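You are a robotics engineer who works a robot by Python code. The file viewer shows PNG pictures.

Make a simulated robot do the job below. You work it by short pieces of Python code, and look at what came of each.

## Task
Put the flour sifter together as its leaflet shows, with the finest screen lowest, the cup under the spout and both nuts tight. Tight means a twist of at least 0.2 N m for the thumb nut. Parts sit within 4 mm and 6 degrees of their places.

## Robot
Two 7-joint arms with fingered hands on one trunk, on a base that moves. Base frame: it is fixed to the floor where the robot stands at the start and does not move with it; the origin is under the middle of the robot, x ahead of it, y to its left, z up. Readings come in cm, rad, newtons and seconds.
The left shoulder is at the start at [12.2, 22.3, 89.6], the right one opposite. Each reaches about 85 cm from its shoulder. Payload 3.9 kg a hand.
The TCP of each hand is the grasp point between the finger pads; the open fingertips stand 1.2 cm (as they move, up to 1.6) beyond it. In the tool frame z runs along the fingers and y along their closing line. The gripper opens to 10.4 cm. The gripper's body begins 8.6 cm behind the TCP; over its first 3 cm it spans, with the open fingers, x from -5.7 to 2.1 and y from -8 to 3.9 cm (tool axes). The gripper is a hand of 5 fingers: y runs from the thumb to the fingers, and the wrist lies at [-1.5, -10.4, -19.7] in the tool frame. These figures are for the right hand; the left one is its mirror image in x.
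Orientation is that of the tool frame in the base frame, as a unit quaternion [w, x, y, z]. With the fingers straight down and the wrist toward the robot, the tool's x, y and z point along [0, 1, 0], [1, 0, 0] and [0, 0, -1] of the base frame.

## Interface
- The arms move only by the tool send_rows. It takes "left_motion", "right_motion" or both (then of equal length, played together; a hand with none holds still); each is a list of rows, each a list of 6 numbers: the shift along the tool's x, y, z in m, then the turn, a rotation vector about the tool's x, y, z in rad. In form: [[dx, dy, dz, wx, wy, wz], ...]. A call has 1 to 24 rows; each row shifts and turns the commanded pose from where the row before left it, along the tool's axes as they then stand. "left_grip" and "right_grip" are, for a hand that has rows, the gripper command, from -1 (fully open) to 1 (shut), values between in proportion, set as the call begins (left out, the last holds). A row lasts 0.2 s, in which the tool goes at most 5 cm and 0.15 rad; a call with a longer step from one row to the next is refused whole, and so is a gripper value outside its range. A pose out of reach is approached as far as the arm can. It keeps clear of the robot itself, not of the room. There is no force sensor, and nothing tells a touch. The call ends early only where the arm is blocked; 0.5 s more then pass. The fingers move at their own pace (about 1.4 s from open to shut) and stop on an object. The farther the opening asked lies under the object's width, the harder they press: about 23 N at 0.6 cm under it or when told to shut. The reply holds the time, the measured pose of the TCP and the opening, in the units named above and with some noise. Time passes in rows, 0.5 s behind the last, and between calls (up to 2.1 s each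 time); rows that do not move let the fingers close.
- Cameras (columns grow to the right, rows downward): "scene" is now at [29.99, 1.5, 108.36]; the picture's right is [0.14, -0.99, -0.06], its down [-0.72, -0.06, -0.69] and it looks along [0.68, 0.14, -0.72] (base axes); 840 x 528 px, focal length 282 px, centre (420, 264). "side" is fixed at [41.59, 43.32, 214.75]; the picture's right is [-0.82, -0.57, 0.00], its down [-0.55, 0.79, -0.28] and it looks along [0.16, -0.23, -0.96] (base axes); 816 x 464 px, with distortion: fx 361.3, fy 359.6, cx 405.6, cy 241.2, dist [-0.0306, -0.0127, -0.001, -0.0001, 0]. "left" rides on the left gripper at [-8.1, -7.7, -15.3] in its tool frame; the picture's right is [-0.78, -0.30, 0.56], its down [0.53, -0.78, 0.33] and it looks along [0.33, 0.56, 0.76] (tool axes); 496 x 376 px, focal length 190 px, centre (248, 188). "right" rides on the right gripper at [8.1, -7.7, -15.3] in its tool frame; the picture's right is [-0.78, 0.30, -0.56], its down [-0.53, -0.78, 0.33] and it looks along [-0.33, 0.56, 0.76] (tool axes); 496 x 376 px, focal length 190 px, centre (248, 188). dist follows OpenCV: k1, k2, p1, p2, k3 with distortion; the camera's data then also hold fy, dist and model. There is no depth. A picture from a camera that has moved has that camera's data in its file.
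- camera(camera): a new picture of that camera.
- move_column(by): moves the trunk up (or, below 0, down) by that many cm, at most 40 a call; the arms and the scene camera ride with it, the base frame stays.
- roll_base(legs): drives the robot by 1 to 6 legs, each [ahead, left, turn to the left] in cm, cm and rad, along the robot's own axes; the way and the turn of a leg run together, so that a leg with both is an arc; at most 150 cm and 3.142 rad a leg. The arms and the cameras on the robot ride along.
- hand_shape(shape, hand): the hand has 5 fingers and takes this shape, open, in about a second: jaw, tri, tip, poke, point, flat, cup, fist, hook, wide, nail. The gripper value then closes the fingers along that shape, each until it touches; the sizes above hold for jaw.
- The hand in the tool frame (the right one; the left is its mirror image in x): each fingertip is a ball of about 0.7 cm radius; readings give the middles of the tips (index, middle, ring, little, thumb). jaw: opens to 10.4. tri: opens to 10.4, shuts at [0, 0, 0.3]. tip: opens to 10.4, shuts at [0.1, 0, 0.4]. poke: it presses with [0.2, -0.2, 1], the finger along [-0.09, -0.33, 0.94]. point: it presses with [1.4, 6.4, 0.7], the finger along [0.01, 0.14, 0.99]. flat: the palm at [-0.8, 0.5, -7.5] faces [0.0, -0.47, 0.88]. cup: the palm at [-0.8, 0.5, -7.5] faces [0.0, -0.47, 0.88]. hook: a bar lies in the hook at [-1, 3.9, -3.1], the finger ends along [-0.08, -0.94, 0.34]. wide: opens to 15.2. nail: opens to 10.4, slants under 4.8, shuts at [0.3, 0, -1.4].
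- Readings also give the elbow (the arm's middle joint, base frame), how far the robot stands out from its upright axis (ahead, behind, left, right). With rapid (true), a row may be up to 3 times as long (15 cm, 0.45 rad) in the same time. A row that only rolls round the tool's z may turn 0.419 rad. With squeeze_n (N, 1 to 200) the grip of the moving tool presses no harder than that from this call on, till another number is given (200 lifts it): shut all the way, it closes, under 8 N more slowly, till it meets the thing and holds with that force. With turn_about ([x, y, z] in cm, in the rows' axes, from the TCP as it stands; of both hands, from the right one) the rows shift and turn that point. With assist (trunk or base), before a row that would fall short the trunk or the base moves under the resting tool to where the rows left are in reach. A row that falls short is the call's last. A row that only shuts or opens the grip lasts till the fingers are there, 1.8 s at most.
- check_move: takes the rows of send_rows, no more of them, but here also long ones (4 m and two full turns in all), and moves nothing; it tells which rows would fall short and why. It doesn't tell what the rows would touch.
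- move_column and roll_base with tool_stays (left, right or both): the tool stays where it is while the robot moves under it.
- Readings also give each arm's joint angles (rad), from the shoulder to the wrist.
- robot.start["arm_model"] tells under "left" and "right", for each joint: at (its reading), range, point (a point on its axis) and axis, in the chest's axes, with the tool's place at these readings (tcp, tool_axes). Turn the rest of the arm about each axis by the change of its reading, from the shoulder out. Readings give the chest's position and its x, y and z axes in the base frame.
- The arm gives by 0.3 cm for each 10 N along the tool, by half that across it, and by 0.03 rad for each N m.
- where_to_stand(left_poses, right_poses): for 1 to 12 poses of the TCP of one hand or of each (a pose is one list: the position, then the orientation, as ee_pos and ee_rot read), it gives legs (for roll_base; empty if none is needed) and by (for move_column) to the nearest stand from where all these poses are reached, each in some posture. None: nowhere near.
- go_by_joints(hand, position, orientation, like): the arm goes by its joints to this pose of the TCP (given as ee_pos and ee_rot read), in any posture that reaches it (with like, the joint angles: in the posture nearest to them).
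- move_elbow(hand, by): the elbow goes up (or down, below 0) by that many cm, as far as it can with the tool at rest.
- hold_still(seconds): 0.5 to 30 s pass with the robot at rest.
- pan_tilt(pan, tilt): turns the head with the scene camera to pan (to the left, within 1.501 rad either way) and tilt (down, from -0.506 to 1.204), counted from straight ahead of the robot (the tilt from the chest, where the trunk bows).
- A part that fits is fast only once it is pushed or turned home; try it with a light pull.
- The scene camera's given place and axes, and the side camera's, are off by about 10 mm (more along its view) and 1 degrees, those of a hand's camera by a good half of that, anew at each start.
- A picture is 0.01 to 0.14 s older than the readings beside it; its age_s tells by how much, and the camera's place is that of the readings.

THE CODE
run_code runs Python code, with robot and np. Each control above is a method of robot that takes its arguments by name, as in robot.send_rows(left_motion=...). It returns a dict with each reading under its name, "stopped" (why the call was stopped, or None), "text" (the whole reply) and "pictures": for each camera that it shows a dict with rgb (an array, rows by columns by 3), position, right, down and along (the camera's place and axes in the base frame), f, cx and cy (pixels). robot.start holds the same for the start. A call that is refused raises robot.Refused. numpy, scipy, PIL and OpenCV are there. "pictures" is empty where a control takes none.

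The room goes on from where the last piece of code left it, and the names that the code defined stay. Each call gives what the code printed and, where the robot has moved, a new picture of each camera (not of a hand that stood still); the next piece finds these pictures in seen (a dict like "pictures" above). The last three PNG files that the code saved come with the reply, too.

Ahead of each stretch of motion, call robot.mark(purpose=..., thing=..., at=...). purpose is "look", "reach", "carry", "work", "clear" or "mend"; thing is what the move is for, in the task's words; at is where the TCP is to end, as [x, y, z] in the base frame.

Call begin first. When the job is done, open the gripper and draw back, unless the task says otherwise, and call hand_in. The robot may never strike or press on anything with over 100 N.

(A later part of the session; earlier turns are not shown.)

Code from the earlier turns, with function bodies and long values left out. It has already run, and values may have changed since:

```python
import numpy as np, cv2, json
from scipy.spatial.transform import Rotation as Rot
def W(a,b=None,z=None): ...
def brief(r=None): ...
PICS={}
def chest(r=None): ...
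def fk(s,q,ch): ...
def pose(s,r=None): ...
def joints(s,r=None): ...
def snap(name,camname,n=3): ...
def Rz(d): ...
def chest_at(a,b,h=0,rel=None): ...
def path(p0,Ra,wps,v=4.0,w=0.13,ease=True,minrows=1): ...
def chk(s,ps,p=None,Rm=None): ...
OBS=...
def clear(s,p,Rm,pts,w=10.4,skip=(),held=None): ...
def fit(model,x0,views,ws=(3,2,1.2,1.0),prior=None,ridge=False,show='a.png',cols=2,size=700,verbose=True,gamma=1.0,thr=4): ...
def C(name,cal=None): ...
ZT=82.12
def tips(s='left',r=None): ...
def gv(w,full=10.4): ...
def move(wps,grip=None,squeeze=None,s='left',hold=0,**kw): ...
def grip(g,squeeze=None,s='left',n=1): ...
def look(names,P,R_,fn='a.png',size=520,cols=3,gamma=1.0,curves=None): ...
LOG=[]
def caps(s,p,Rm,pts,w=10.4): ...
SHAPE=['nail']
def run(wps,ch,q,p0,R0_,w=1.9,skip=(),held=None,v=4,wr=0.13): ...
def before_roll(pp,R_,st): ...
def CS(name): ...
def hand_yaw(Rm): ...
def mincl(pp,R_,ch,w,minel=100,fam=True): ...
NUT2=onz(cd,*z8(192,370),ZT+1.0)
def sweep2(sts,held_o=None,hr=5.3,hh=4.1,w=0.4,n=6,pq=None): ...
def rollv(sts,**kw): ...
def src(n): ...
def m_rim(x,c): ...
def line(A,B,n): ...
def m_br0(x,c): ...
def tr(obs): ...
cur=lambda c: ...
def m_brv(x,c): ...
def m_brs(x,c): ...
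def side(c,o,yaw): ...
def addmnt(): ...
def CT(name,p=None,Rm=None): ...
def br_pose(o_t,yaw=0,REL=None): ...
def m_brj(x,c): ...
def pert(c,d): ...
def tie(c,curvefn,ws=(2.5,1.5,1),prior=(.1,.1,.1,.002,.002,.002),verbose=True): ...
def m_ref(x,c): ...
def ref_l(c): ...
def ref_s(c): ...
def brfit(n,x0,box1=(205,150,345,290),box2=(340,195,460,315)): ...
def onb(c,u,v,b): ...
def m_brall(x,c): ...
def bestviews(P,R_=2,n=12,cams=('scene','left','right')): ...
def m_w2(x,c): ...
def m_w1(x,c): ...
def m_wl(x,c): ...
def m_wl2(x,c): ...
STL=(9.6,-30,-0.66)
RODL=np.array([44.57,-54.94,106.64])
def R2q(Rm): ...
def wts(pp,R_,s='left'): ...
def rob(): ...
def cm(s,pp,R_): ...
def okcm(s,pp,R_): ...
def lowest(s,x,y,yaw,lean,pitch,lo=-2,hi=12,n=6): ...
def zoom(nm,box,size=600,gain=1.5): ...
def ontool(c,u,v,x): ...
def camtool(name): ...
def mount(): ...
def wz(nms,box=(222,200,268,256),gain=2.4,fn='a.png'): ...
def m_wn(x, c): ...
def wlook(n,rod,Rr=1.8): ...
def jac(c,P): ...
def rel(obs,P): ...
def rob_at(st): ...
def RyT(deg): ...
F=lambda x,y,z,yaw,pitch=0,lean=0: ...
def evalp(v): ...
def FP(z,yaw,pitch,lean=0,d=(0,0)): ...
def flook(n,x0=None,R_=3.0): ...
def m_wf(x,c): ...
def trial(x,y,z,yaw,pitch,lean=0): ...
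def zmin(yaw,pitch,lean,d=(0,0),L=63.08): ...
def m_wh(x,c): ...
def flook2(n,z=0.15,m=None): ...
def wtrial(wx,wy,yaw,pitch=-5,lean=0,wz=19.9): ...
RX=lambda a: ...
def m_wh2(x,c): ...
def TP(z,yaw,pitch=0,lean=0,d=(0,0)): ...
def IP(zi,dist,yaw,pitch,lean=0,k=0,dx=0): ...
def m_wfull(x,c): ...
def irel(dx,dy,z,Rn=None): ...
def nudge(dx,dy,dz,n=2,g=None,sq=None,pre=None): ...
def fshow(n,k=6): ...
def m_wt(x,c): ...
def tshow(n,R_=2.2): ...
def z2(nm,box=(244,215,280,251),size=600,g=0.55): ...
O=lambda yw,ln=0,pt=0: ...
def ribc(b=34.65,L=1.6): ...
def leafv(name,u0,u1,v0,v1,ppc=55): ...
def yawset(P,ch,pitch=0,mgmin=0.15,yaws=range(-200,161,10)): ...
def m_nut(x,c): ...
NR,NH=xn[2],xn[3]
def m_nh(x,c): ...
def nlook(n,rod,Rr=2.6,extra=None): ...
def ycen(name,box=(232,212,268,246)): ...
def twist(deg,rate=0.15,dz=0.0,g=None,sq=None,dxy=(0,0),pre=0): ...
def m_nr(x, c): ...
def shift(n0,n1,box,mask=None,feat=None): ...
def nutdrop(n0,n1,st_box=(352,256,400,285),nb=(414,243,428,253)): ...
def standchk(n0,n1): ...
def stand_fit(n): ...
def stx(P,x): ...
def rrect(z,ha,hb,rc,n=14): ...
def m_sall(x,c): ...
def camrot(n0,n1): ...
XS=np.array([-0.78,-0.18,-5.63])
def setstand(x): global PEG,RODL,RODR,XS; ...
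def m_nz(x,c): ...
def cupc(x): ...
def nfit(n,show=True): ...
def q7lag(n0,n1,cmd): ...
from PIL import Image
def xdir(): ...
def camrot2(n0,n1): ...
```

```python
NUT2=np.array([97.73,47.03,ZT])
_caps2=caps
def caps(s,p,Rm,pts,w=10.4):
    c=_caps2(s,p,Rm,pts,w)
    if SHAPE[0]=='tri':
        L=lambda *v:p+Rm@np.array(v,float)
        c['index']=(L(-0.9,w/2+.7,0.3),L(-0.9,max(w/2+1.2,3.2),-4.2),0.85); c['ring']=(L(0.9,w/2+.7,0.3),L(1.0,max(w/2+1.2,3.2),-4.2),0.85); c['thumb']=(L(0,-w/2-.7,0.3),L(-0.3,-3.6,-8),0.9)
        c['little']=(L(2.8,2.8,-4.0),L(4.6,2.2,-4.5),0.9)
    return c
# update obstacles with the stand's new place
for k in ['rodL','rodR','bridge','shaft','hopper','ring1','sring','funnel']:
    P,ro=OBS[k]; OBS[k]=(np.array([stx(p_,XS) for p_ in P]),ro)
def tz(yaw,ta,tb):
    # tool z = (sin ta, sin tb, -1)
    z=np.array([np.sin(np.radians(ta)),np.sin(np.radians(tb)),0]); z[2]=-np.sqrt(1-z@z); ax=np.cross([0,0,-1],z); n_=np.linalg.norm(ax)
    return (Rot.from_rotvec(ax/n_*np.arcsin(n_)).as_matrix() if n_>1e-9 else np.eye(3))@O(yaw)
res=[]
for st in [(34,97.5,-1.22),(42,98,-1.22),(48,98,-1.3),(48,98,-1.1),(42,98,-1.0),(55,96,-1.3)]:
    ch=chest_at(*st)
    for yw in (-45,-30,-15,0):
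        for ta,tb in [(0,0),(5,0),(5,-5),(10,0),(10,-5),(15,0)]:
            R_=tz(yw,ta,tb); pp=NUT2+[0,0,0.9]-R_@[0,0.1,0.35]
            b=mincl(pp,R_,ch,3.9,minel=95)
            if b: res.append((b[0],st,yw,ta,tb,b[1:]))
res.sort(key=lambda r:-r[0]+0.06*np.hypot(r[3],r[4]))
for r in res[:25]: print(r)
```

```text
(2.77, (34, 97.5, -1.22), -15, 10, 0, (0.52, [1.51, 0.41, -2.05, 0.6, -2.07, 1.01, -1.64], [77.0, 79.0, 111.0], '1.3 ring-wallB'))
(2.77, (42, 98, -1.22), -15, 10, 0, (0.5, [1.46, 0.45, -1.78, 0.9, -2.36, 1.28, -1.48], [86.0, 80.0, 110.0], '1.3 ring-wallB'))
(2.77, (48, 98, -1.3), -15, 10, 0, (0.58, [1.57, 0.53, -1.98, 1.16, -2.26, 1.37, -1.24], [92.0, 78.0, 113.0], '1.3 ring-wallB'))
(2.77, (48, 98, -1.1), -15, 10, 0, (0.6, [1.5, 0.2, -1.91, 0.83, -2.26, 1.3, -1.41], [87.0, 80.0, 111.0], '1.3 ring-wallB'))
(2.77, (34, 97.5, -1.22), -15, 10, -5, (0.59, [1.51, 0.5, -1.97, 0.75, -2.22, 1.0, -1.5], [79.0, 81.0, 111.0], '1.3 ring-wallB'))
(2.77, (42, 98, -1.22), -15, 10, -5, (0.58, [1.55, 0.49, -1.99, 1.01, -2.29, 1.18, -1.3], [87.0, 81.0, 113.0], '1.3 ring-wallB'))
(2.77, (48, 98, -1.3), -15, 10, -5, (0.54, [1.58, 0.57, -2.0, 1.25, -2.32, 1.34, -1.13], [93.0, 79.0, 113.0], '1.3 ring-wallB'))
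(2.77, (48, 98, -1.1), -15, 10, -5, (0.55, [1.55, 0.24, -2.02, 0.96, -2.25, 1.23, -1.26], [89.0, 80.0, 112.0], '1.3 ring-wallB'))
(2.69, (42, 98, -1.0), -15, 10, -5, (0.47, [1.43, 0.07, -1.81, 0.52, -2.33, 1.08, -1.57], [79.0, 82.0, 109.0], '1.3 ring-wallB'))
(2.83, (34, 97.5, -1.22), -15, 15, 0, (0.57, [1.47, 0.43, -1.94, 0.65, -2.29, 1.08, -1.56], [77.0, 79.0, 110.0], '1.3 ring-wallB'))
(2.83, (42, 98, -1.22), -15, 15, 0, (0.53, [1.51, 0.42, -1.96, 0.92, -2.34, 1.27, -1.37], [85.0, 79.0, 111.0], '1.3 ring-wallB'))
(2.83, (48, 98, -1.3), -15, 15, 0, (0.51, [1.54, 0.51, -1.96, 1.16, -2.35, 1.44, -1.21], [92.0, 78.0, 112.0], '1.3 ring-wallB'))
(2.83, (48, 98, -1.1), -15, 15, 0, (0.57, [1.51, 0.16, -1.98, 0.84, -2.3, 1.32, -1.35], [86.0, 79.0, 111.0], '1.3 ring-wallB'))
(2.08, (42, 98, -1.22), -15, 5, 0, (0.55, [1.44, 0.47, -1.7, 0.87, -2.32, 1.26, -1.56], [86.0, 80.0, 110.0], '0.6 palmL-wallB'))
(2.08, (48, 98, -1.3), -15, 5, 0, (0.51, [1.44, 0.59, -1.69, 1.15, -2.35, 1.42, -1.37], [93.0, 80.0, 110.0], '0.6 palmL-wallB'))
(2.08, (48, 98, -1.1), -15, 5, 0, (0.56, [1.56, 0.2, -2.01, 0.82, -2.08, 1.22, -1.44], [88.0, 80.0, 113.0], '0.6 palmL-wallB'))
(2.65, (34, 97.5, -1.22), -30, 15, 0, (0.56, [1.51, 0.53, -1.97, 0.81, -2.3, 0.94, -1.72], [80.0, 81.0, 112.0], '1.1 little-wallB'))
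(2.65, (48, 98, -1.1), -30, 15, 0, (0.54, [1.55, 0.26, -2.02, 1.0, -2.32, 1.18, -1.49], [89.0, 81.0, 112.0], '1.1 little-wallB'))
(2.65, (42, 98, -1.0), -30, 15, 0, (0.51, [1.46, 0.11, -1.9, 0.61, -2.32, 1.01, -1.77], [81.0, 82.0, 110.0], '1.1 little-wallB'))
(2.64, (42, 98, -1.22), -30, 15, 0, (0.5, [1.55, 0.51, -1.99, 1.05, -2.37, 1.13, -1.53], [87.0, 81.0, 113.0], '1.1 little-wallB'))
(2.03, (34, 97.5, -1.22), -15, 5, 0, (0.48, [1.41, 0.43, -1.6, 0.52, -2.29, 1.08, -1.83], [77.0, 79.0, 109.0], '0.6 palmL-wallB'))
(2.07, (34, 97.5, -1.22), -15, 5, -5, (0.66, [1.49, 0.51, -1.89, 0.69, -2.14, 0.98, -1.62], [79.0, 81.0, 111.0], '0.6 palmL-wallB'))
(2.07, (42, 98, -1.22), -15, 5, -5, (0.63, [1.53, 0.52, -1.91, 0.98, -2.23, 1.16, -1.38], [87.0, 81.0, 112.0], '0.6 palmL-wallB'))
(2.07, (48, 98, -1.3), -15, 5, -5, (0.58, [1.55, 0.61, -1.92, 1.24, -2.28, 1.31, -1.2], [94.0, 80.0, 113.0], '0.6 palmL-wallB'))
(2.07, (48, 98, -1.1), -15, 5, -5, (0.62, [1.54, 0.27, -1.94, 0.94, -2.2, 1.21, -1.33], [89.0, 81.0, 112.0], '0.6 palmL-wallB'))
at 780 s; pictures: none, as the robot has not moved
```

```python
STC2=(40,98.3,-1.22); VIAC2=[(-1,56,-0.95),(10,90,-1.12),STC2]
p,Rm=pose('left'); q=joints('left'); ch=chest()
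wl=[(p+[0,0,3.0],Rm),(p+[0,0.5,6.0],Rm)]
q1,(p1,R1),s_=run(wl,ch,q,p,Rm,w=3.9,skip=('rodR','bridge')); print(s_)
sweep2(VIAC2,w=3.9,n=5,pq=(p1,R1,q1))
ch2=chest_at(*STC2); D=ch2[1]@ch[1].T; p2=ch2[0]+D@(p1-ch[0]); R2=D@R1; print(p2,hand_yaw(R2))
for yw,ta,tb in [(-14,3,-3),(-15,4,-3),(-17,4,-2),(-20,5,0)]:
    RN2=tz(yw,ta,tb); pg=NUT2+[0,0,1.0]-RN2@[0,0.1,0.35]
    wps=[(np.array([74,60,114.5]),None),(np.array([88,56,108]),None),(pg+[-2.0,3.0,12],RN2),(pg+[-0.3,0.4,3.0],RN2),(pg,RN2)]
    wps[0]=(wps[0][0],R2); wps[1]=(wps[1][0],RN2)
    print(yw,ta,tb,run(wps,ch2,q1,p2,R2,w=3.9)[2])
    qe=run(wps,ch2,q1,p2,R2,w=3.9)[0]; print([('%.1f %s-%s'%c) for c in clear('left',pg,RN2,fk('left',qe,ch2)[2],3.9)[:8]])
```

```text
n2 err0.000 mg0.12(j6) q6 1.85..1.89 dq0.06 cl 4.0 ring-hopper qend [ 2.26  0.02 -1.79  1.54 -1.38  1.89 -0.81] el [ 45. -43. 135.]
(4,-18,-0.72) leg 80 tcp [ 35. -47. 112.] 10.1 index-rodL
(0,6,-0.80) leg 65 tcp [ 30. -24. 112.] 24.6 ring-grodL
(-1,31,-0.87) leg 50 tcp [ 25.  -2. 112.] 31.5 index-grodL
(-1,56,-0.95) leg 43 tcp [ 23.  21. 112.] 31.2 upper-table
(1,65,-0.99) leg 42 tcp [ 24.  29. 112.] 30.0 upper-table
(4,73,-1.04) leg 42 tcp [ 25.  36. 112.] 28.8 upper-table
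(7,82,-1.08) leg 44 tcp [ 26.  44. 112.] 27.7 upper-table
(10,90,-1.12) leg 47 tcp [ 28.  52. 112.] 26.9 upper-table
(17,92,-1.15) leg 44 tcp [ 34.  53. 112.] 26.3 upper-table
(25,95,-1.17) leg 42 tcp [ 41.  55. 112.] 23.3 ring-leafAs
(32,97,-1.20) leg 42 tcp [ 47.  57. 112.] 17.7 ring-leafAs
(40,98,-1.22) leg 42 tcp [ 54.  58. 112.] 12.2 ring-leafAs
[ 53.966  58.234 111.98 ] -13.819693273303052
-14 3 -3 n18 err0.000 mg0.12(j6) q6 1.05..1.89 dq0.12 cl 0.3 palmL-wallB qend [ 1.59  0.44 -2.11  0.82 -1.98  1.05 -1.48] el [ 84.  80. 114.]
['0.3 palmL-wallB', '0.6 palmM-wallB', '0.8 little-wallB', '0.9 ring-wallB', '1.0 little-wallB', '1.2 palmI-wallB', '1.2 ring-wallB', '1.4 index-wallB']
-15 4 -3 n18 err0.000 mg0.12(j6) q6 1.05..1.89 dq0.12 cl 0.4 palmL-wallB qend [ 1.6   0.45 -2.12  0.84 -2.01  1.05 -1.46] el [ 84.  80. 114.]
['0.4 palmL-wallB', '0.8 palmM-wallB', '0.8 little-wallB', '1.0 little-wallB', '1.0 ring-wallB', '1.2 ring-wallB', '1.3 palmI-wallB', '1.5 index-wallB']
-17 4 -2 n18 err0.000 mg0.12(j6) q6 1.04..1.89 dq0.12 cl 0.3 palmL-wallB qend [ 1.6   0.45 -2.11  0.84 -2.    1.04 -1.51] el [ 84.  80. 114.]
['0.3 palmL-wallB', '0.7 palmM-wallB', '0.8 little-wallB', '0.9 little-wallB', '1.0 ring-wallB', '1.2 ring-wallB', '1.4 palmI-wallB', '1.5 index-wallB']
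-20 5 0 n18 err0.000 mg0.12(j6) q6 1.03..1.89 dq0.12 cl 0.3 palmL-wallB qend [ 1.59  0.44 -2.11  0.83 -2.    1.03 -1.58] el [ 84.  80. 114.]
['0.3 palmL-wallB', '0.8 little-wallB', '0.8 little-wallB', '0.8 palmM-wallB', '1.1 ring-wallB', '1.2 ring-wallB', '1.6 palmI-wallB', '1.7 index-wallB']
at 780 s; pictures: none, as the robot has not moved
```

```python
robot.mark(purpose='clear',thing='thumb nut',at=W(*p1).tolist())
move(wl,v=2.5)
print(pose('left')[0].round(2))
robot.mark(purpose='reach',thing='second thumb nut',at=W(97.7,47,83.5).tolist())
r=rollv(VIAC2); print(r['stopped']); brief()
snap('s303','scene',8); snap('l303','left',4)
x=fit(lambda x,c:m_nut([x[0],x[1],NR,NH],c),NUT2[:2],['s303'],ws=(5,3,2,1.2),show='b.png',size=500)
```

```text
[ 43.07 -68.51 112.12]
None
t 790.3 robot a,b [39.638 98.2  ] h -0.873 trunk [-27.1, 12.0] out [47.1, 38.4, 27.9, 40.7] head [-0.002, 0.749]
  left T [ 54.566  58.47  112.11 ] w 3.85 tri q [2.344, 0.003, -1.868, 1.543, -1.295, 1.815, -0.822] elbowT [ 68.621  80.364 136.61 ]
  right T [10.693 91.047 34.4  ] w 10.37 jaw q [-0.225, 0.372, -0.653, 0.733, 0.445, -0.469, 0.572] elbowT [ 7.174 90.194 85.19 ]
fit [97.765 47.02 ] +- [0.029 0.029] res ['0.13/50']
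at 790 s; pictures: scene, right, left, side, b.png
```

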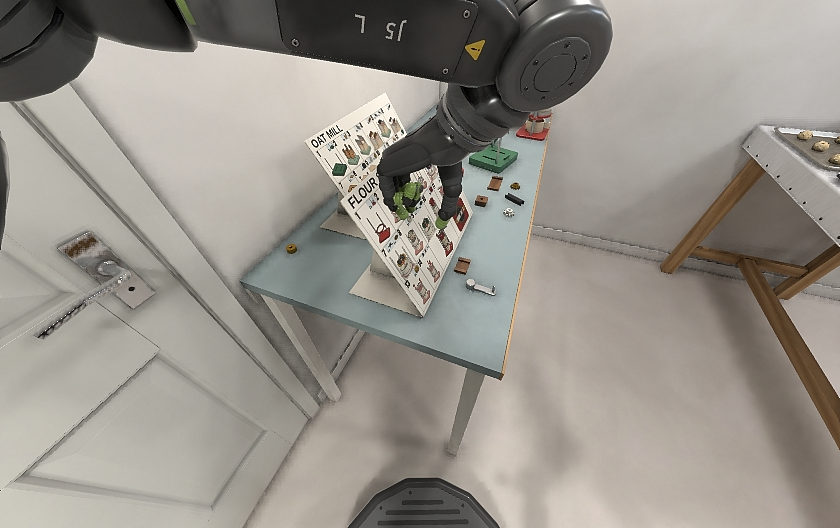

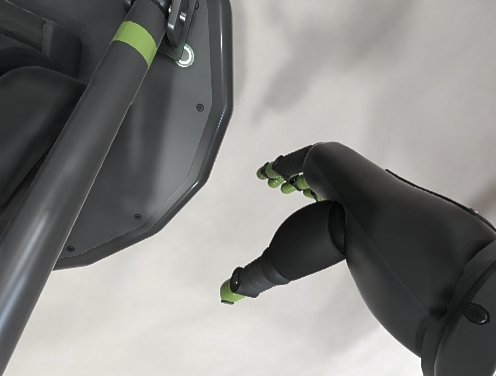

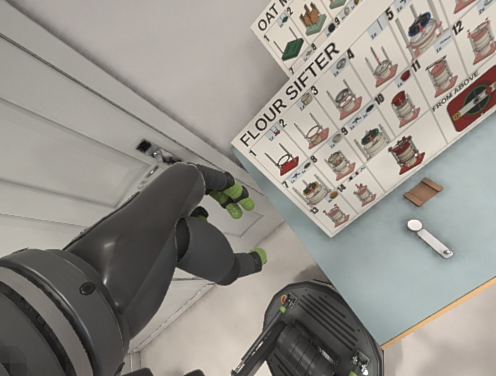

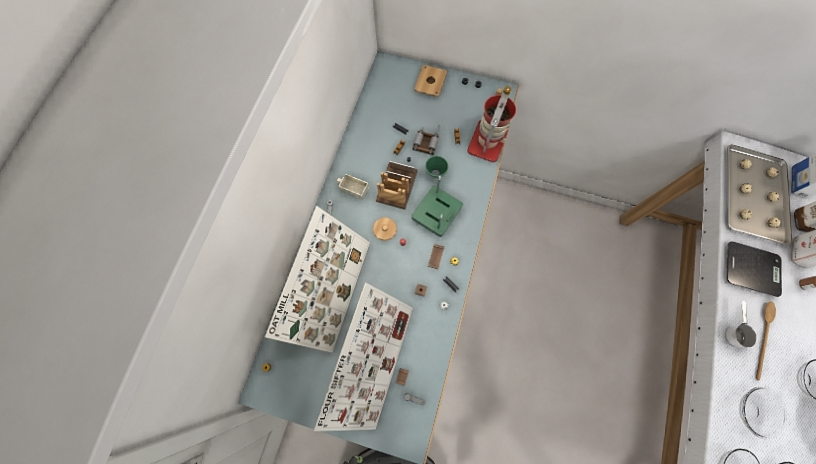

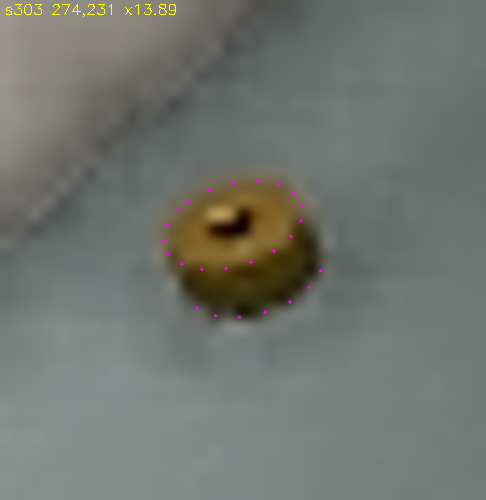

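```python
NUT2=np.array([97.76,47.02,ZT])
look(['s303'],np.array([85,42,95]),26,size=900,cols=1,fn='a.png',curves=lambda c:[OBS[k][0][::3] for k in ('leafBl','leafAs')]+[OBS['leafB'][0][OBS['leafB'][0][:,1]>35]])
p,Rm=pose('left'); q=joints('left'); ch=chest()
for yw,ta,tb in [(-14,3,-3),(-12,4,-4),(-10,4,-5),(-14,5,-2)]:
    RN2=tz(yw,ta,tb); pg=NUT2+[0,0,1.0]-RN2@[0,0.1,0.35]
    wps=[(np.array([74,60.5,114.0]),Rm),(np.array([88,56,107]),RN2),(pg+[-2.0,2.5,12],RN2),(pg+[-0.5,0.3,3.2],RN2)]
    qe,(pe,Re),s_=run(wps,ch,q,p,Rm,w=3.9); print(yw,ta,tb,s_)
    qe,_,_=run([(pg,RN2)],ch,qe,pe,Re,w=3.9)
    cl=clear('left',pg,RN2,fk('left',qe,ch)[2],3.9); print([('%.1f %s-%s'%c) for c in cl[:3]],[('%.1f %s-%s'%c) for c in cl if 'leaf' in c[2]][:3], 'pitch',np.degrees(np.arcsin(RN2[2,1])).round(1),'lean',np.degrees(np.arcsin(RN2[2,0])).round(1))
```

```text
-14 3 -3 n17 err0.000 mg0.20(j6) q6 1.06..1.81 dq0.12 cl 0.8 palmL-wallB qend [ 1.69  0.42 -2.2   0.88 -1.89  1.06 -1.48] el [ 83.  80. 117.]
['0.3 palmL-wallB', '0.6 palmM-wallB', '0.8 little-wallB'] ['2.1 cam-leafBl', '2.4 cam-leafB', '3.6 stalk-leafBl'] pitch 3.6 lean -2.2
-12 4 -4 n17 err0.000 mg0.20(j6) q6 1.07..1.81 dq0.12 cl 1.1 palmL-wallB qend [ 1.7   0.42 -2.21  0.89 -1.91  1.07 -1.42] el [ 83.  80. 117.]
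['0.6 palmL-wallB', '0.8 palmM-wallB', '0.9 little-wallB'] ['2.0 cam-leafBl', '2.4 cam-leafB', '3.5 stalk-leafBl'] pitch 4.7 lean -3.1
-10 4 -5 n17 err0.000 mg0.20(j6) q6 1.08..1.81 dq0.12 cl 1.2 palmL-wallB qend [ 1.7   0.42 -2.21  0.89 -1.91  1.08 -1.37] el [ 83.  80. 117.]
['0.7 palmL-wallB', '0.8 palmM-wallB', '1.0 ring-wallB'] ['1.9 cam-leafBl', '2.3 cam-leafB', '3.4 stalk-leafBl'] pitch 4.8 lean -4.2
-14 5 -2 n17 err0.000 mg0.20(j6) q6 1.08..1.81 dq0.12 cl 1.1 palmL-wallB qend [ 1.69  0.4  -2.21  0.87 -1.91  1.08 -1.47] el [ 83.  80. 117.]
['0.6 palmL-wallB', '0.9 palmM-wallB', '0.9 little-wallB'] ['1.9 cam-leafBl', '2.2 cam-leafB', '3.4 stalk-leafBl'] pitch 5.3 lean -0.7
at 790 s; pictures: a.png
```

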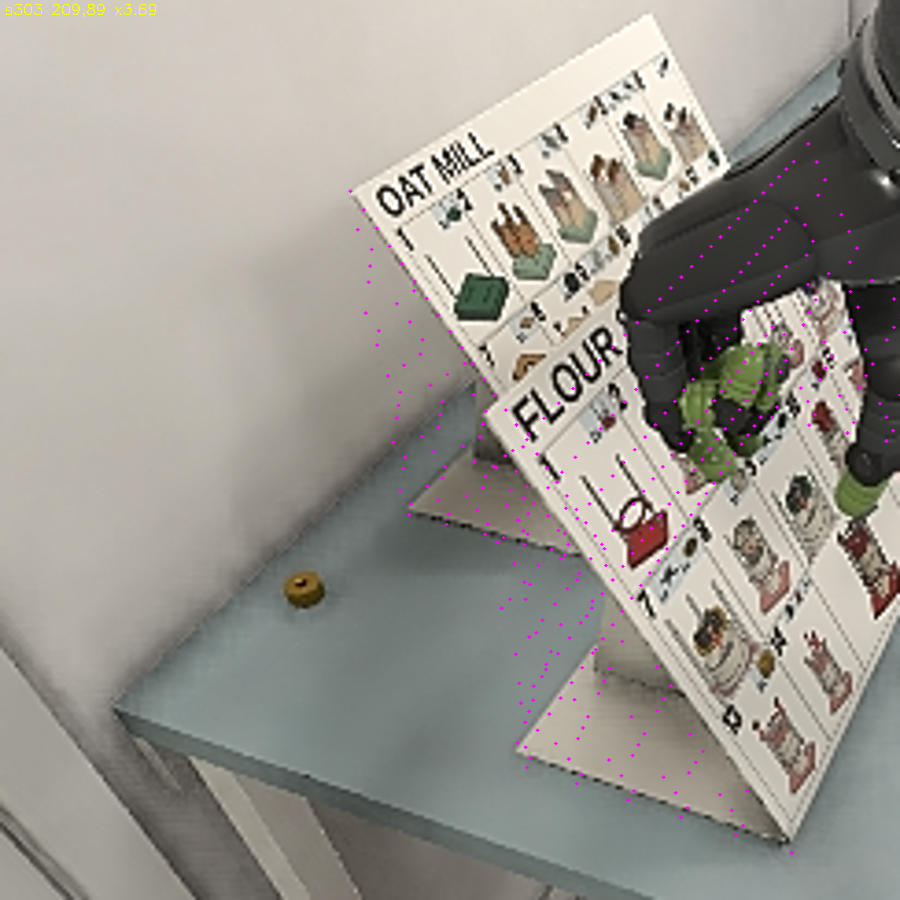

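```python
RN2=tz(-12,3.5,-3.5); pg=NUT2+[0,0,1.05]-RN2@[0,0.1,0.35]
wps=[(np.array([74,60.5,114.0]),Rm),(np.array([88,56,107]),RN2),(pg+[-2.0,2.5,12],RN2),(pg+[-0.5,0.3,3.2],RN2)]
ps=path(p,Rm,wps); print(chk('left',ps))
robot.mark(purpose='reach',thing='second thumb nut',at=W(*pg).tolist())
r=move(wps,grip=gv(3.7)); print(r['stopped'],pose('left')[0].round(2),(pg+[-0.5,0.3,3.2]).round(2),joints('left').round(2))
snap('s304','scene',8); snap('l304','left',8); c=CT('l304')
x=fit(lambda x,c:m_nut([x[0],x[1],NR,NH],c),NUT2[:2],[c],ws=(5,3,2,1.2),show='b.png',size=600)
x2=fit(lambda x,c:m_nut([x[0],x[1],NR,NH],c),NUT2[:2],['s304'],ws=(5,3,2,1.2),show='c.png',size=500)
look(['s304'],pg+[-3,0,8],16,size=900,cols=1,fn='a.png',curves=lambda c:[tips()])
```

```text
every row is in reach
None [97.5  47.35 86.55] [97.14 47.36 86.71] [ 1.68  0.43 -2.15  0.89 -1.94  1.1  -1.44]
fit [97.762 47.044] +- [0.01  0.012] res ['0.18/50']
fit [97.739 47.011] +- [0.028 0.031] res ['0.12/50']
at 795 s; pictures: scene, left, side, b.png, c.png, a.png
```

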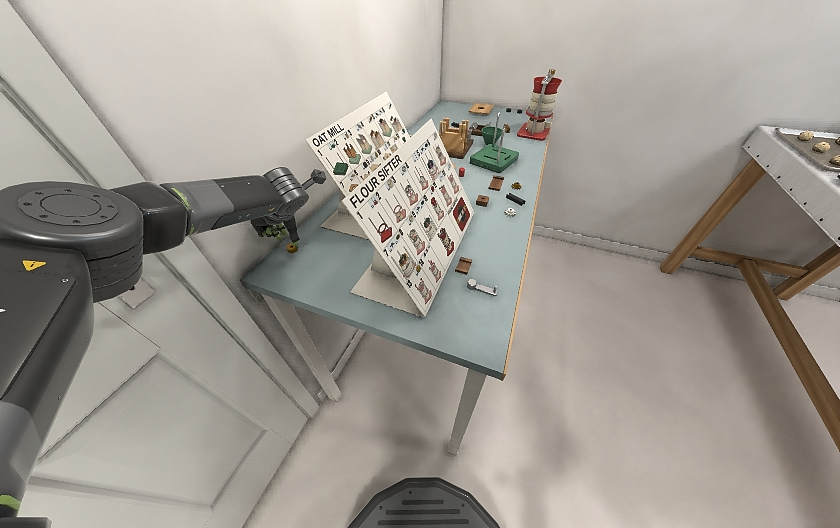

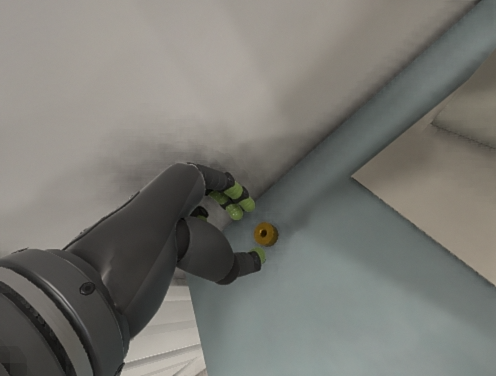

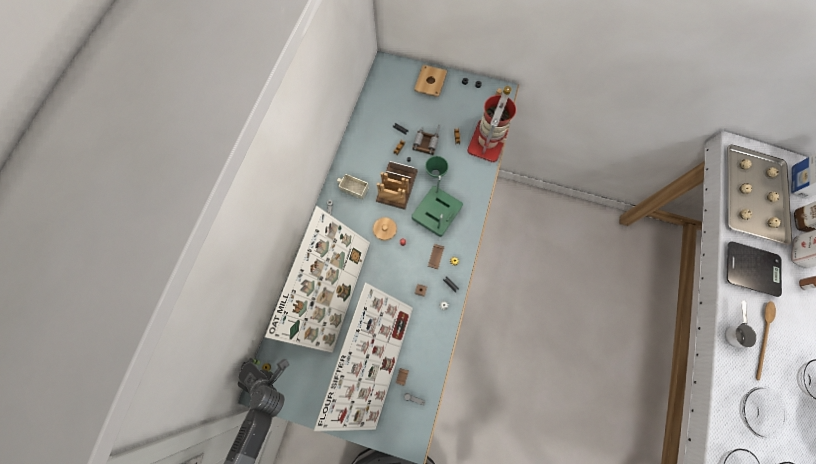

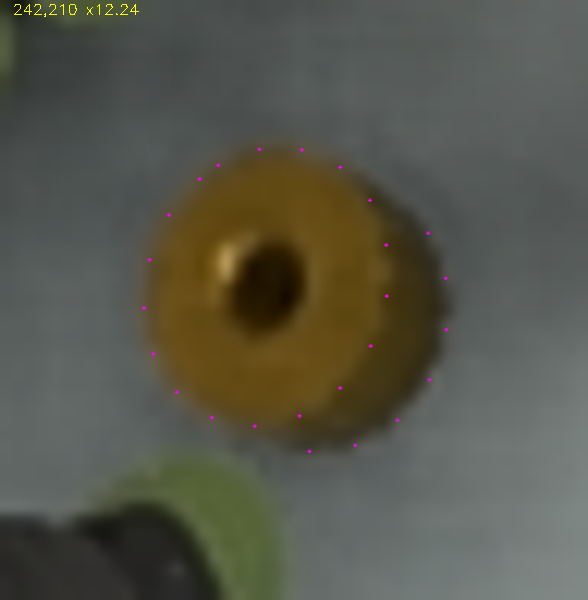

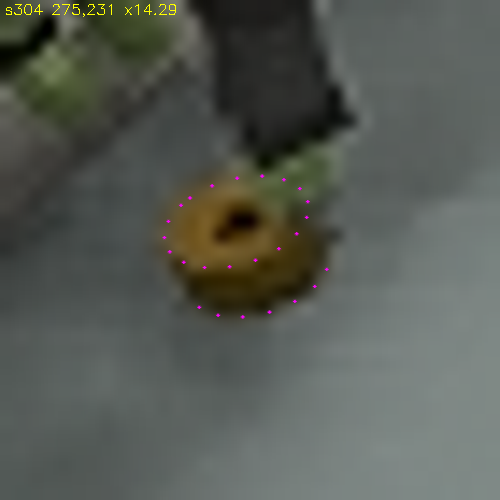

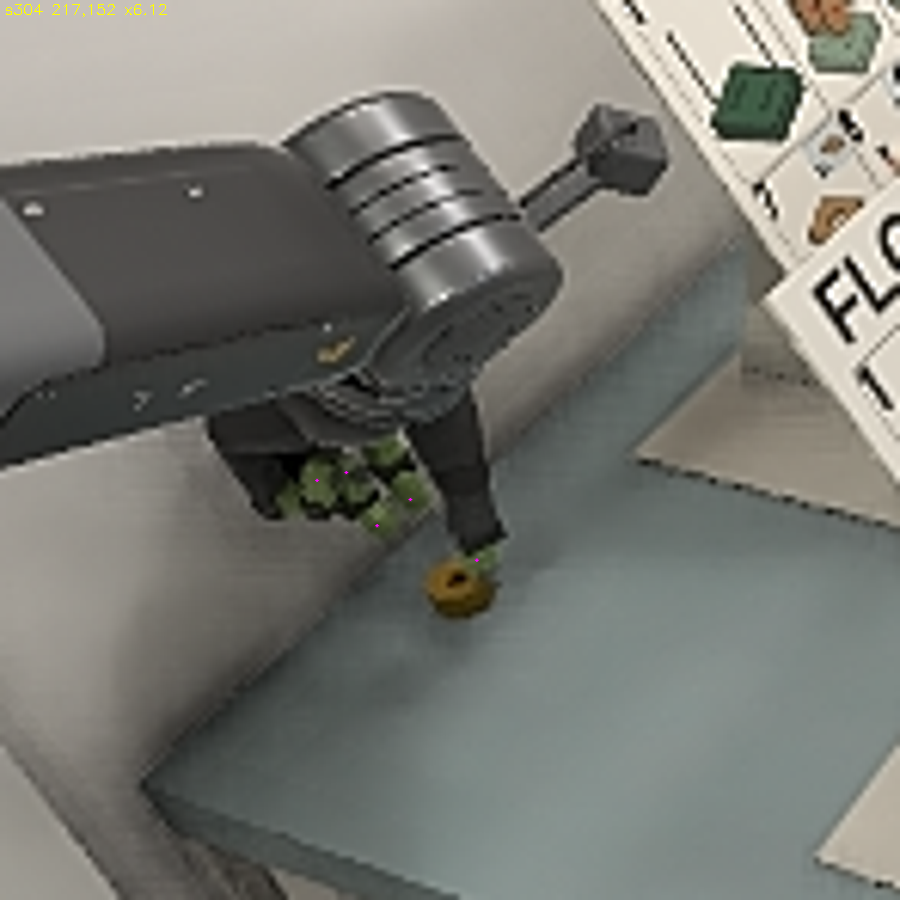

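```python
NUT2=np.array([97.76,47.04,ZT]); pg=NUT2+[0,0,1.05]-RN2@[0,0.1,0.35]
r=move([(pg+[0,0,1.5],RN2),(pg+[0,0,0.03],RN2)],v=0.8); p,Rm=pose('left'); print(r['stopped'],p.round(2),pg.round(2),Rm[:,2].round(3),RN2[:,2].round(3))
snap('l305','left',8); c=CT('l305'); c['tool']=(p,Rm)
x=fit(lambda x,c:m_nh(np.r_[x[:3],0,0],c),NUT2+[0,0,NH],[c],ws=(3,2,1.2),prior=[.5,.5,.1],show='b.png',size=600,thr=1.5)
print('nut mid in tool',(Rm.T@(x-[0,0,0.25]-p)).round(2),r['left_fingertips'], tips()[[0,1,4]].round(2))
```

```text
None [97.35 47.1  83.57] [97.64 47.08 83.51] [ 0.056 -0.062 -0.996] [ 0.061 -0.061 -0.996]
fit [97.773 47.116 83.333] +- [0.04  0.022 0.061] res ['0.17/66']
nut mid in tool [0.13 0.37 0.51] [[-0.92, 2.63, 0.32], [0.95, 2.56, 0.38], [2.47, -0.73, -5.65], [3.66, -0.79, -6.17], [0.01, -2.74, 0.25]] [[ 99.74  45.64  83.48]
 [100.07  47.47  83.32]
 [ 94.7   47.66  83.13]]
at 796 s; pictures: scene, left, side, b.png
```

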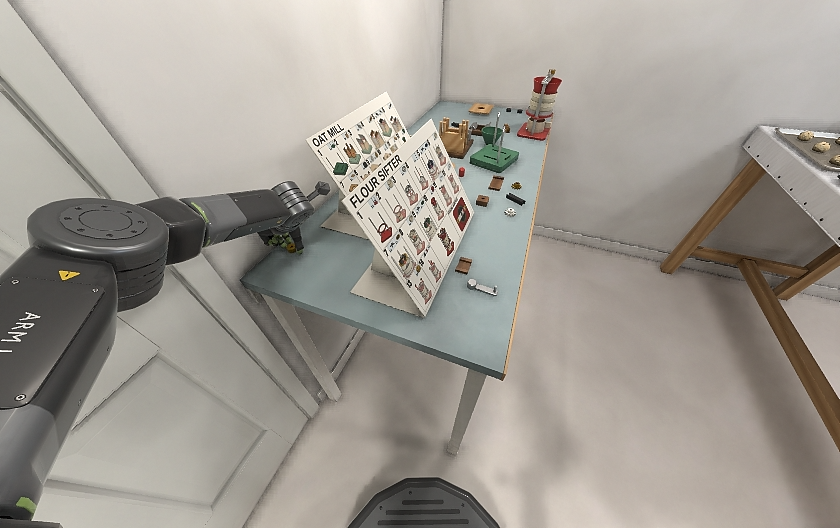

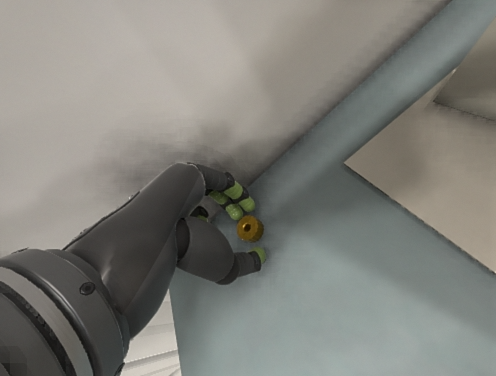

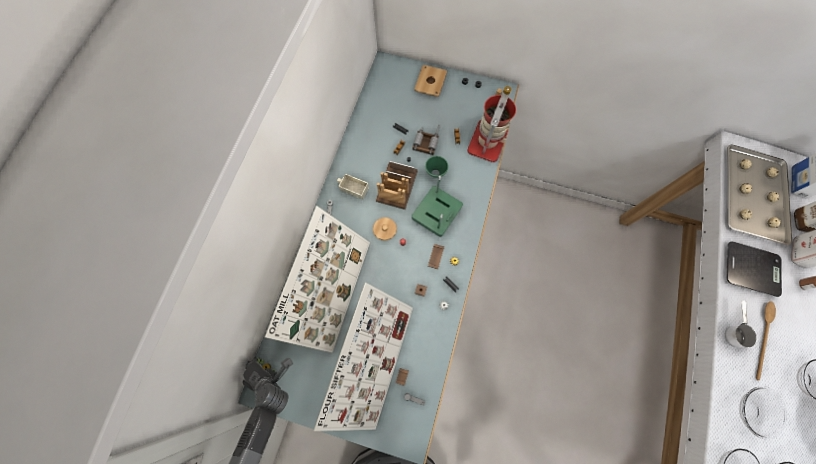

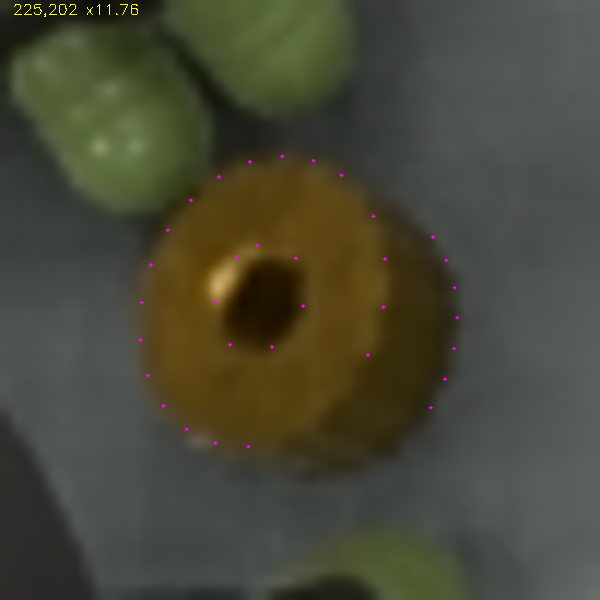

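```python
pt=p+0.27*Rm[:,1]*[1,1,0]+0.1*Rm[:,0]*[1,1,0]+[0,0,-0.14]
r=move([(pt,Rm)],grip=gv(3.15),hold=1); print(pose('left')[0].round(2),pt.round(2))
r=grip(1,12,n=2); p,Rm=pose('left')
snap('l306','left',8); c=CT('l306'); c['tool']=(p,Rm)
x=fit(lambda x,c:m_nh(x,c),np.r_[NUT2+[0,0,NH],0,0],[c],ws=(3,2,1.2),prior=[.5,.5,.1,3,3],show='b.png',size=600,thr=1.5)
print('nut top in tool',(Rm.T@(x[:3]-p)).round(2), tips()[[0,1,4]].round(2),p.round(2))
```

```text
[97.61 47.19 83.3 ] [97.64 47.14 83.43]
width 1.9 [[-1.0, 1.73, 0.4], [0.87, 1.62, 0.41], [2.52, -0.77, -6.09], [3.62, -0.7, -6.61], [-0.1, -1.71, 0.29]]
fit [97.675 47.045 83.258 -0.56   0.923] +- [0.042 0.025 0.068 0.929 1.153] res ['0.25/65']
nut top in tool [-0.13  0.1   0.04] [[99.11 45.83 83.06]
 [99.39 47.68 82.95]
 [95.93 47.43 82.89]] [97.61 47.19 83.29]
at 798 s; pictures: scene, left, side, b.png
```

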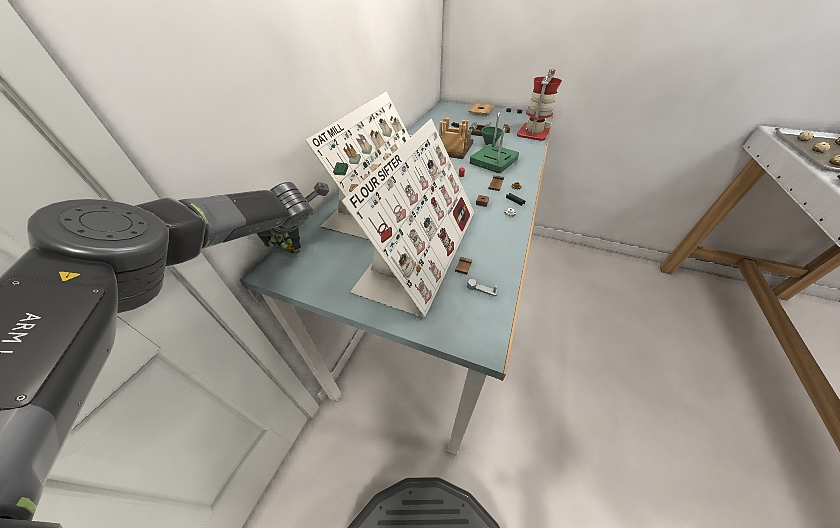

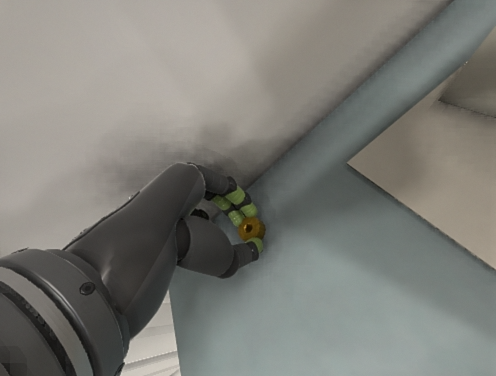

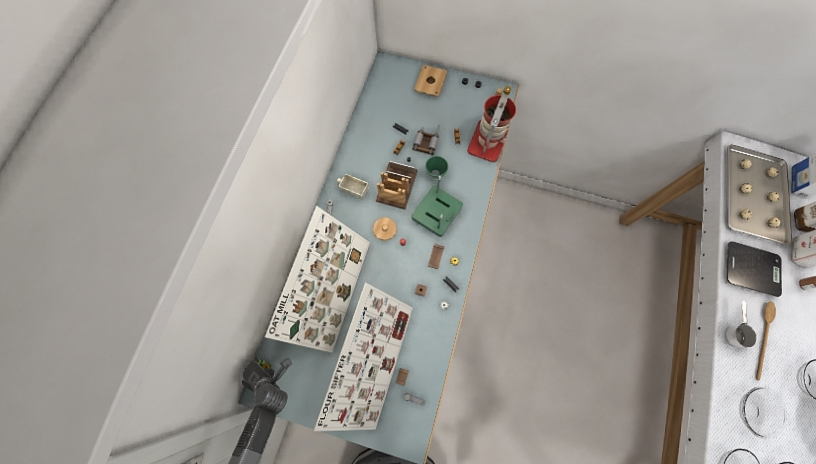

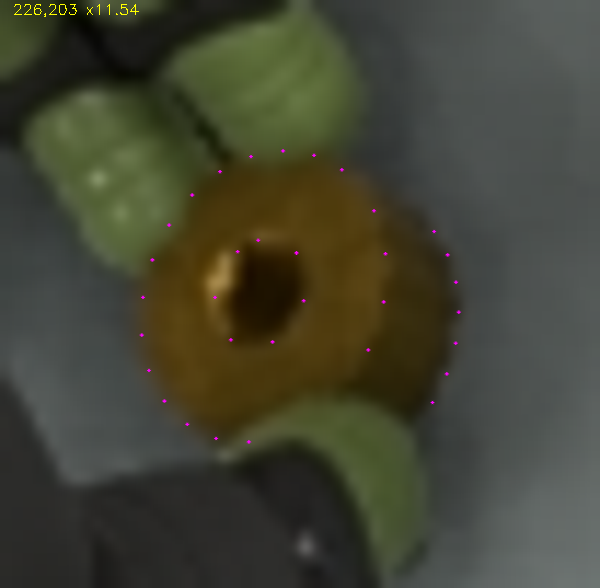

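```python
NAX=Rm.T@np.array([0,0,1.]); RG=Rm.copy(); NT=Rm.T@(x[:3]-p); print(NAX.round(3),NT.round(2))
robot.mark(purpose='carry',thing='second thumb nut',at=W(RODL[0],RODL[1],106.4).tolist())
r=move([(p+[-0.1,0,1.2],Rm),(p+[-0.6,0.5,4.0],Rm)],v=1.0); p,Rm=pose('left'); print(r['left_width'],r['left_fingertips'])
snap('l307','left',8); c=CT('l307'); c['tool']=(p,Rm)
x=fit(lambda x,c:m_nh(x,c),np.r_[p+Rm@NT,0,0],[c],ws=(3,2,1.2),prior=[.5,.5,.1,3,3],show='b.png',size=600,thr=1.5)
print('nut top in tool',(Rm.T@(x[:3]-p)).round(2))
Rh=Rz(20-hand_yaw(RG))@RG; ph=RODL+[0,0,5.5]
VIAB2=[(10,90,-1.12),(-1,56,-0.95),STL]
pb,Rb=before_roll(ph,Rh,STL); print(pb.round(1),hand_yaw(Rb))
wps=[(p+[-2.0,2.3,9],Rm),(np.array([88,56,107]),Rm),(np.array([74,60.5,114.0]),Rb),(pb,Rb)]
qe,(pe,Re),s_=run(wps,chest(),joints('left'),p,Rm,w=2); print(s_)
sweep2(VIAB2,w=2,n=5,pq=(pe,Re,qe))
```

```text
[-0.05   0.067 -0.997] [-0.13  0.1   0.04]
1.91 [[-1.0, 1.73, 0.4], [0.78, 1.55, 0.43], [2.48, -0.48, -6.54], [3.71, -0.63, -7.02], [-0.1, -1.71, 0.29]]
fit [97.206 47.425 87.369 -1.465  1.624] +- [0.04  0.025 0.066 0.917 1.167] res ['0.19/64']
nut top in tool [-0.09  0.14  0.12]
[ 56.9  58.8 112.1] -10.595946259985963
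n16 err0.000 mg0.12(j6) q6 1.15..1.89 dq0.12 cl 1.3 palmL-wallB qend [ 2.3   0.05 -1.82  1.61 -1.4   1.89 -0.75] el [ 71.  80. 135.]
(32,96,-1.18) leg 42 tcp [ 50.  57. 112.] 16.3 ring-leafAs
(25,94,-1.16) leg 42 tcp [ 43.  56. 112.] 22.0 ring-leafAs
(17,92,-1.14) leg 44 tcp [ 37.  54. 112.] 26.0 upper-table
(10,90,-1.12) leg 47 tcp [ 30.  52. 112.] 26.5 upper-table
(7,82,-1.08) leg 44 tcp [ 28.  45. 112.] 27.3 upper-table
(4,73,-1.04) leg 42 tcp [ 27.  37. 112.] 28.4 upper-table
(1,65,-0.99) leg 42 tcp [ 26.  30. 112.] 29.6 upper-table
(-1,56,-0.95) leg 43 tcp [ 25.  22. 112.] 30.9 upper-table
(-1,34,-0.88) leg 48 tcp [ 28.   2. 112.] 31.1 upper-table
(1,13,-0.80) leg 60 tcp [ 32. -17. 112.] 22.8 index-grodL
(5,-9,-0.73) leg 75 tcp [ 38. -36. 112.] 18.0 index-bridge
(10,-30,-0.66) leg 67 tcp [ 44. -55. 112.] 4.0 thumb-rodL
at 800 s; pictures: scene, left, side, b.png
```

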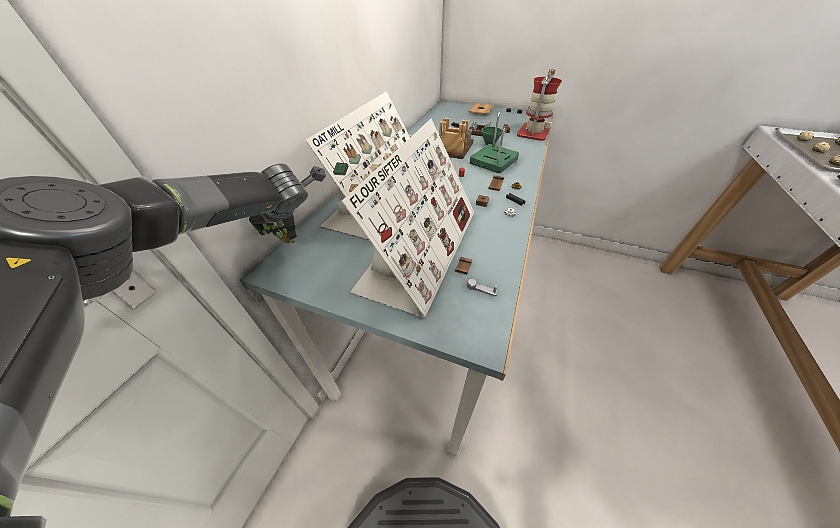

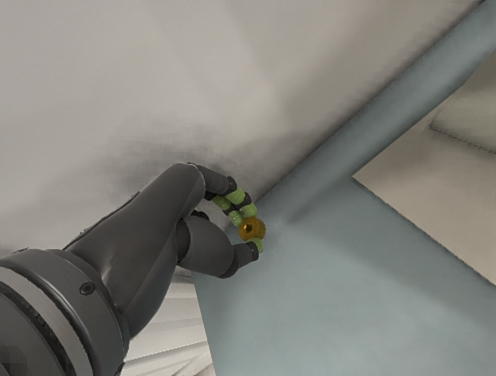

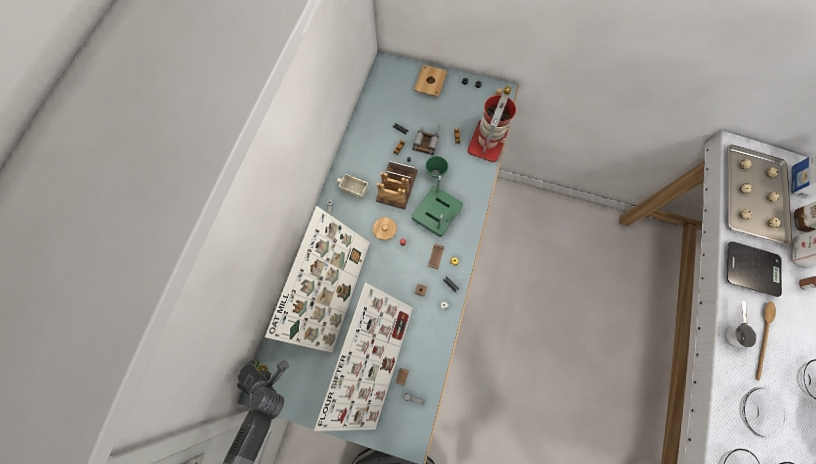

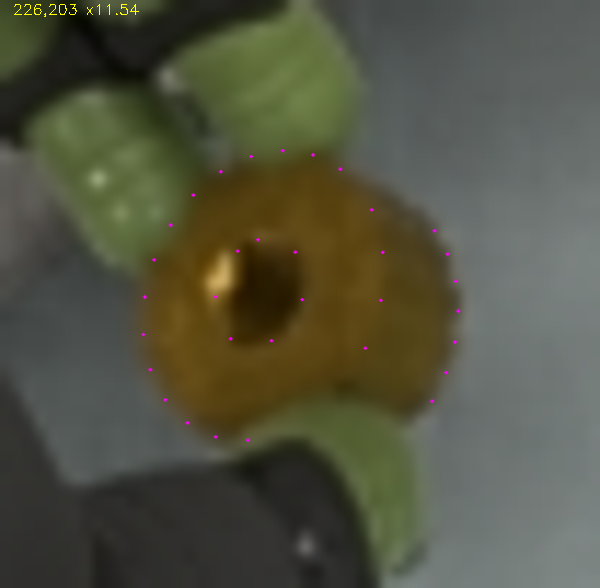

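```python
STL=(9.6,-28.5,-0.66); VIAB2=[(10,90,-1.12),(-1,56,-0.95),STL]
pb,Rb=before_roll(ph,Rh,STL)
wps=[(p+[-2.0,2.3,9],Rm),(np.array([88,56,107]),Rm),(np.array([74,60.5,114.0]),Rb),(pb,Rb)]
print(run(wps,chest(),joints('left'),p,Rm,w=2)[2]); print(chk('left',path(p,Rm,wps)))
r=move(wps); print(r['stopped'],pose('left')[0].round(1),pb.round(1),r['left_width'],r['left_fingertips'])
if r['stopped'] is None and r['left_width']>1.6 and np.linalg.norm(pose('left')[0]-pb)<1.5:
    r=rollv(VIAB2); print(r['stopped']); brief()
    snap('s308','scene',8); snap('l308','left',8)
    xs=fit(m_sall,XS,[CS('s308')],ws=(4,3,2,1.2),prior=[1,1,3],show='a.png',size=800,cols=1)
```

```text
n16 err0.000 mg0.12(j6) q6 1.15..1.89 dq0.12 cl 1.3 palmL-wallB qend [ 2.28  0.01 -1.83  1.54 -1.42  1.89 -0.78] el [ 70.  80. 135.]
every row is in reach
None [ 56.   57.5 112. ] [ 56.1  57.5 112.1] 1.91 [[-1.0, 1.73, 0.4], [0.93, 1.58, 0.39], [2.48, -0.48, -6.54], [3.71, -0.63, -7.02], [-0.1, -1.71, 0.29]]
None
t 812.9 robot a,b [ 11.376 -27.462] h -0.325 trunk [-27.1, 12.0] out [47.8, 38.4, 28.1, 40.6] head [-0.002, 0.749]
  left T [ 46.586 -53.86  111.98 ] w 1.92 tri q [2.368, -0.014, -1.92, 1.555, -1.332, 1.794, -0.792] elbowT [ 45.08  -27.614 137.11 ]
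  right T [ -9.239 -48.576  34.38 ] w 10.37 jaw q [-0.227, 0.374, -0.653, 0.738, 0.443, -0.471, 0.574] elbowT [-11.943 -51.228  85.32 ]
fit [-0.748 -0.042 -7.645] +- [0.014 0.021 0.179] res ['0.43/124']
at 813 s; pictures: scene, right, left, side, a.png
```

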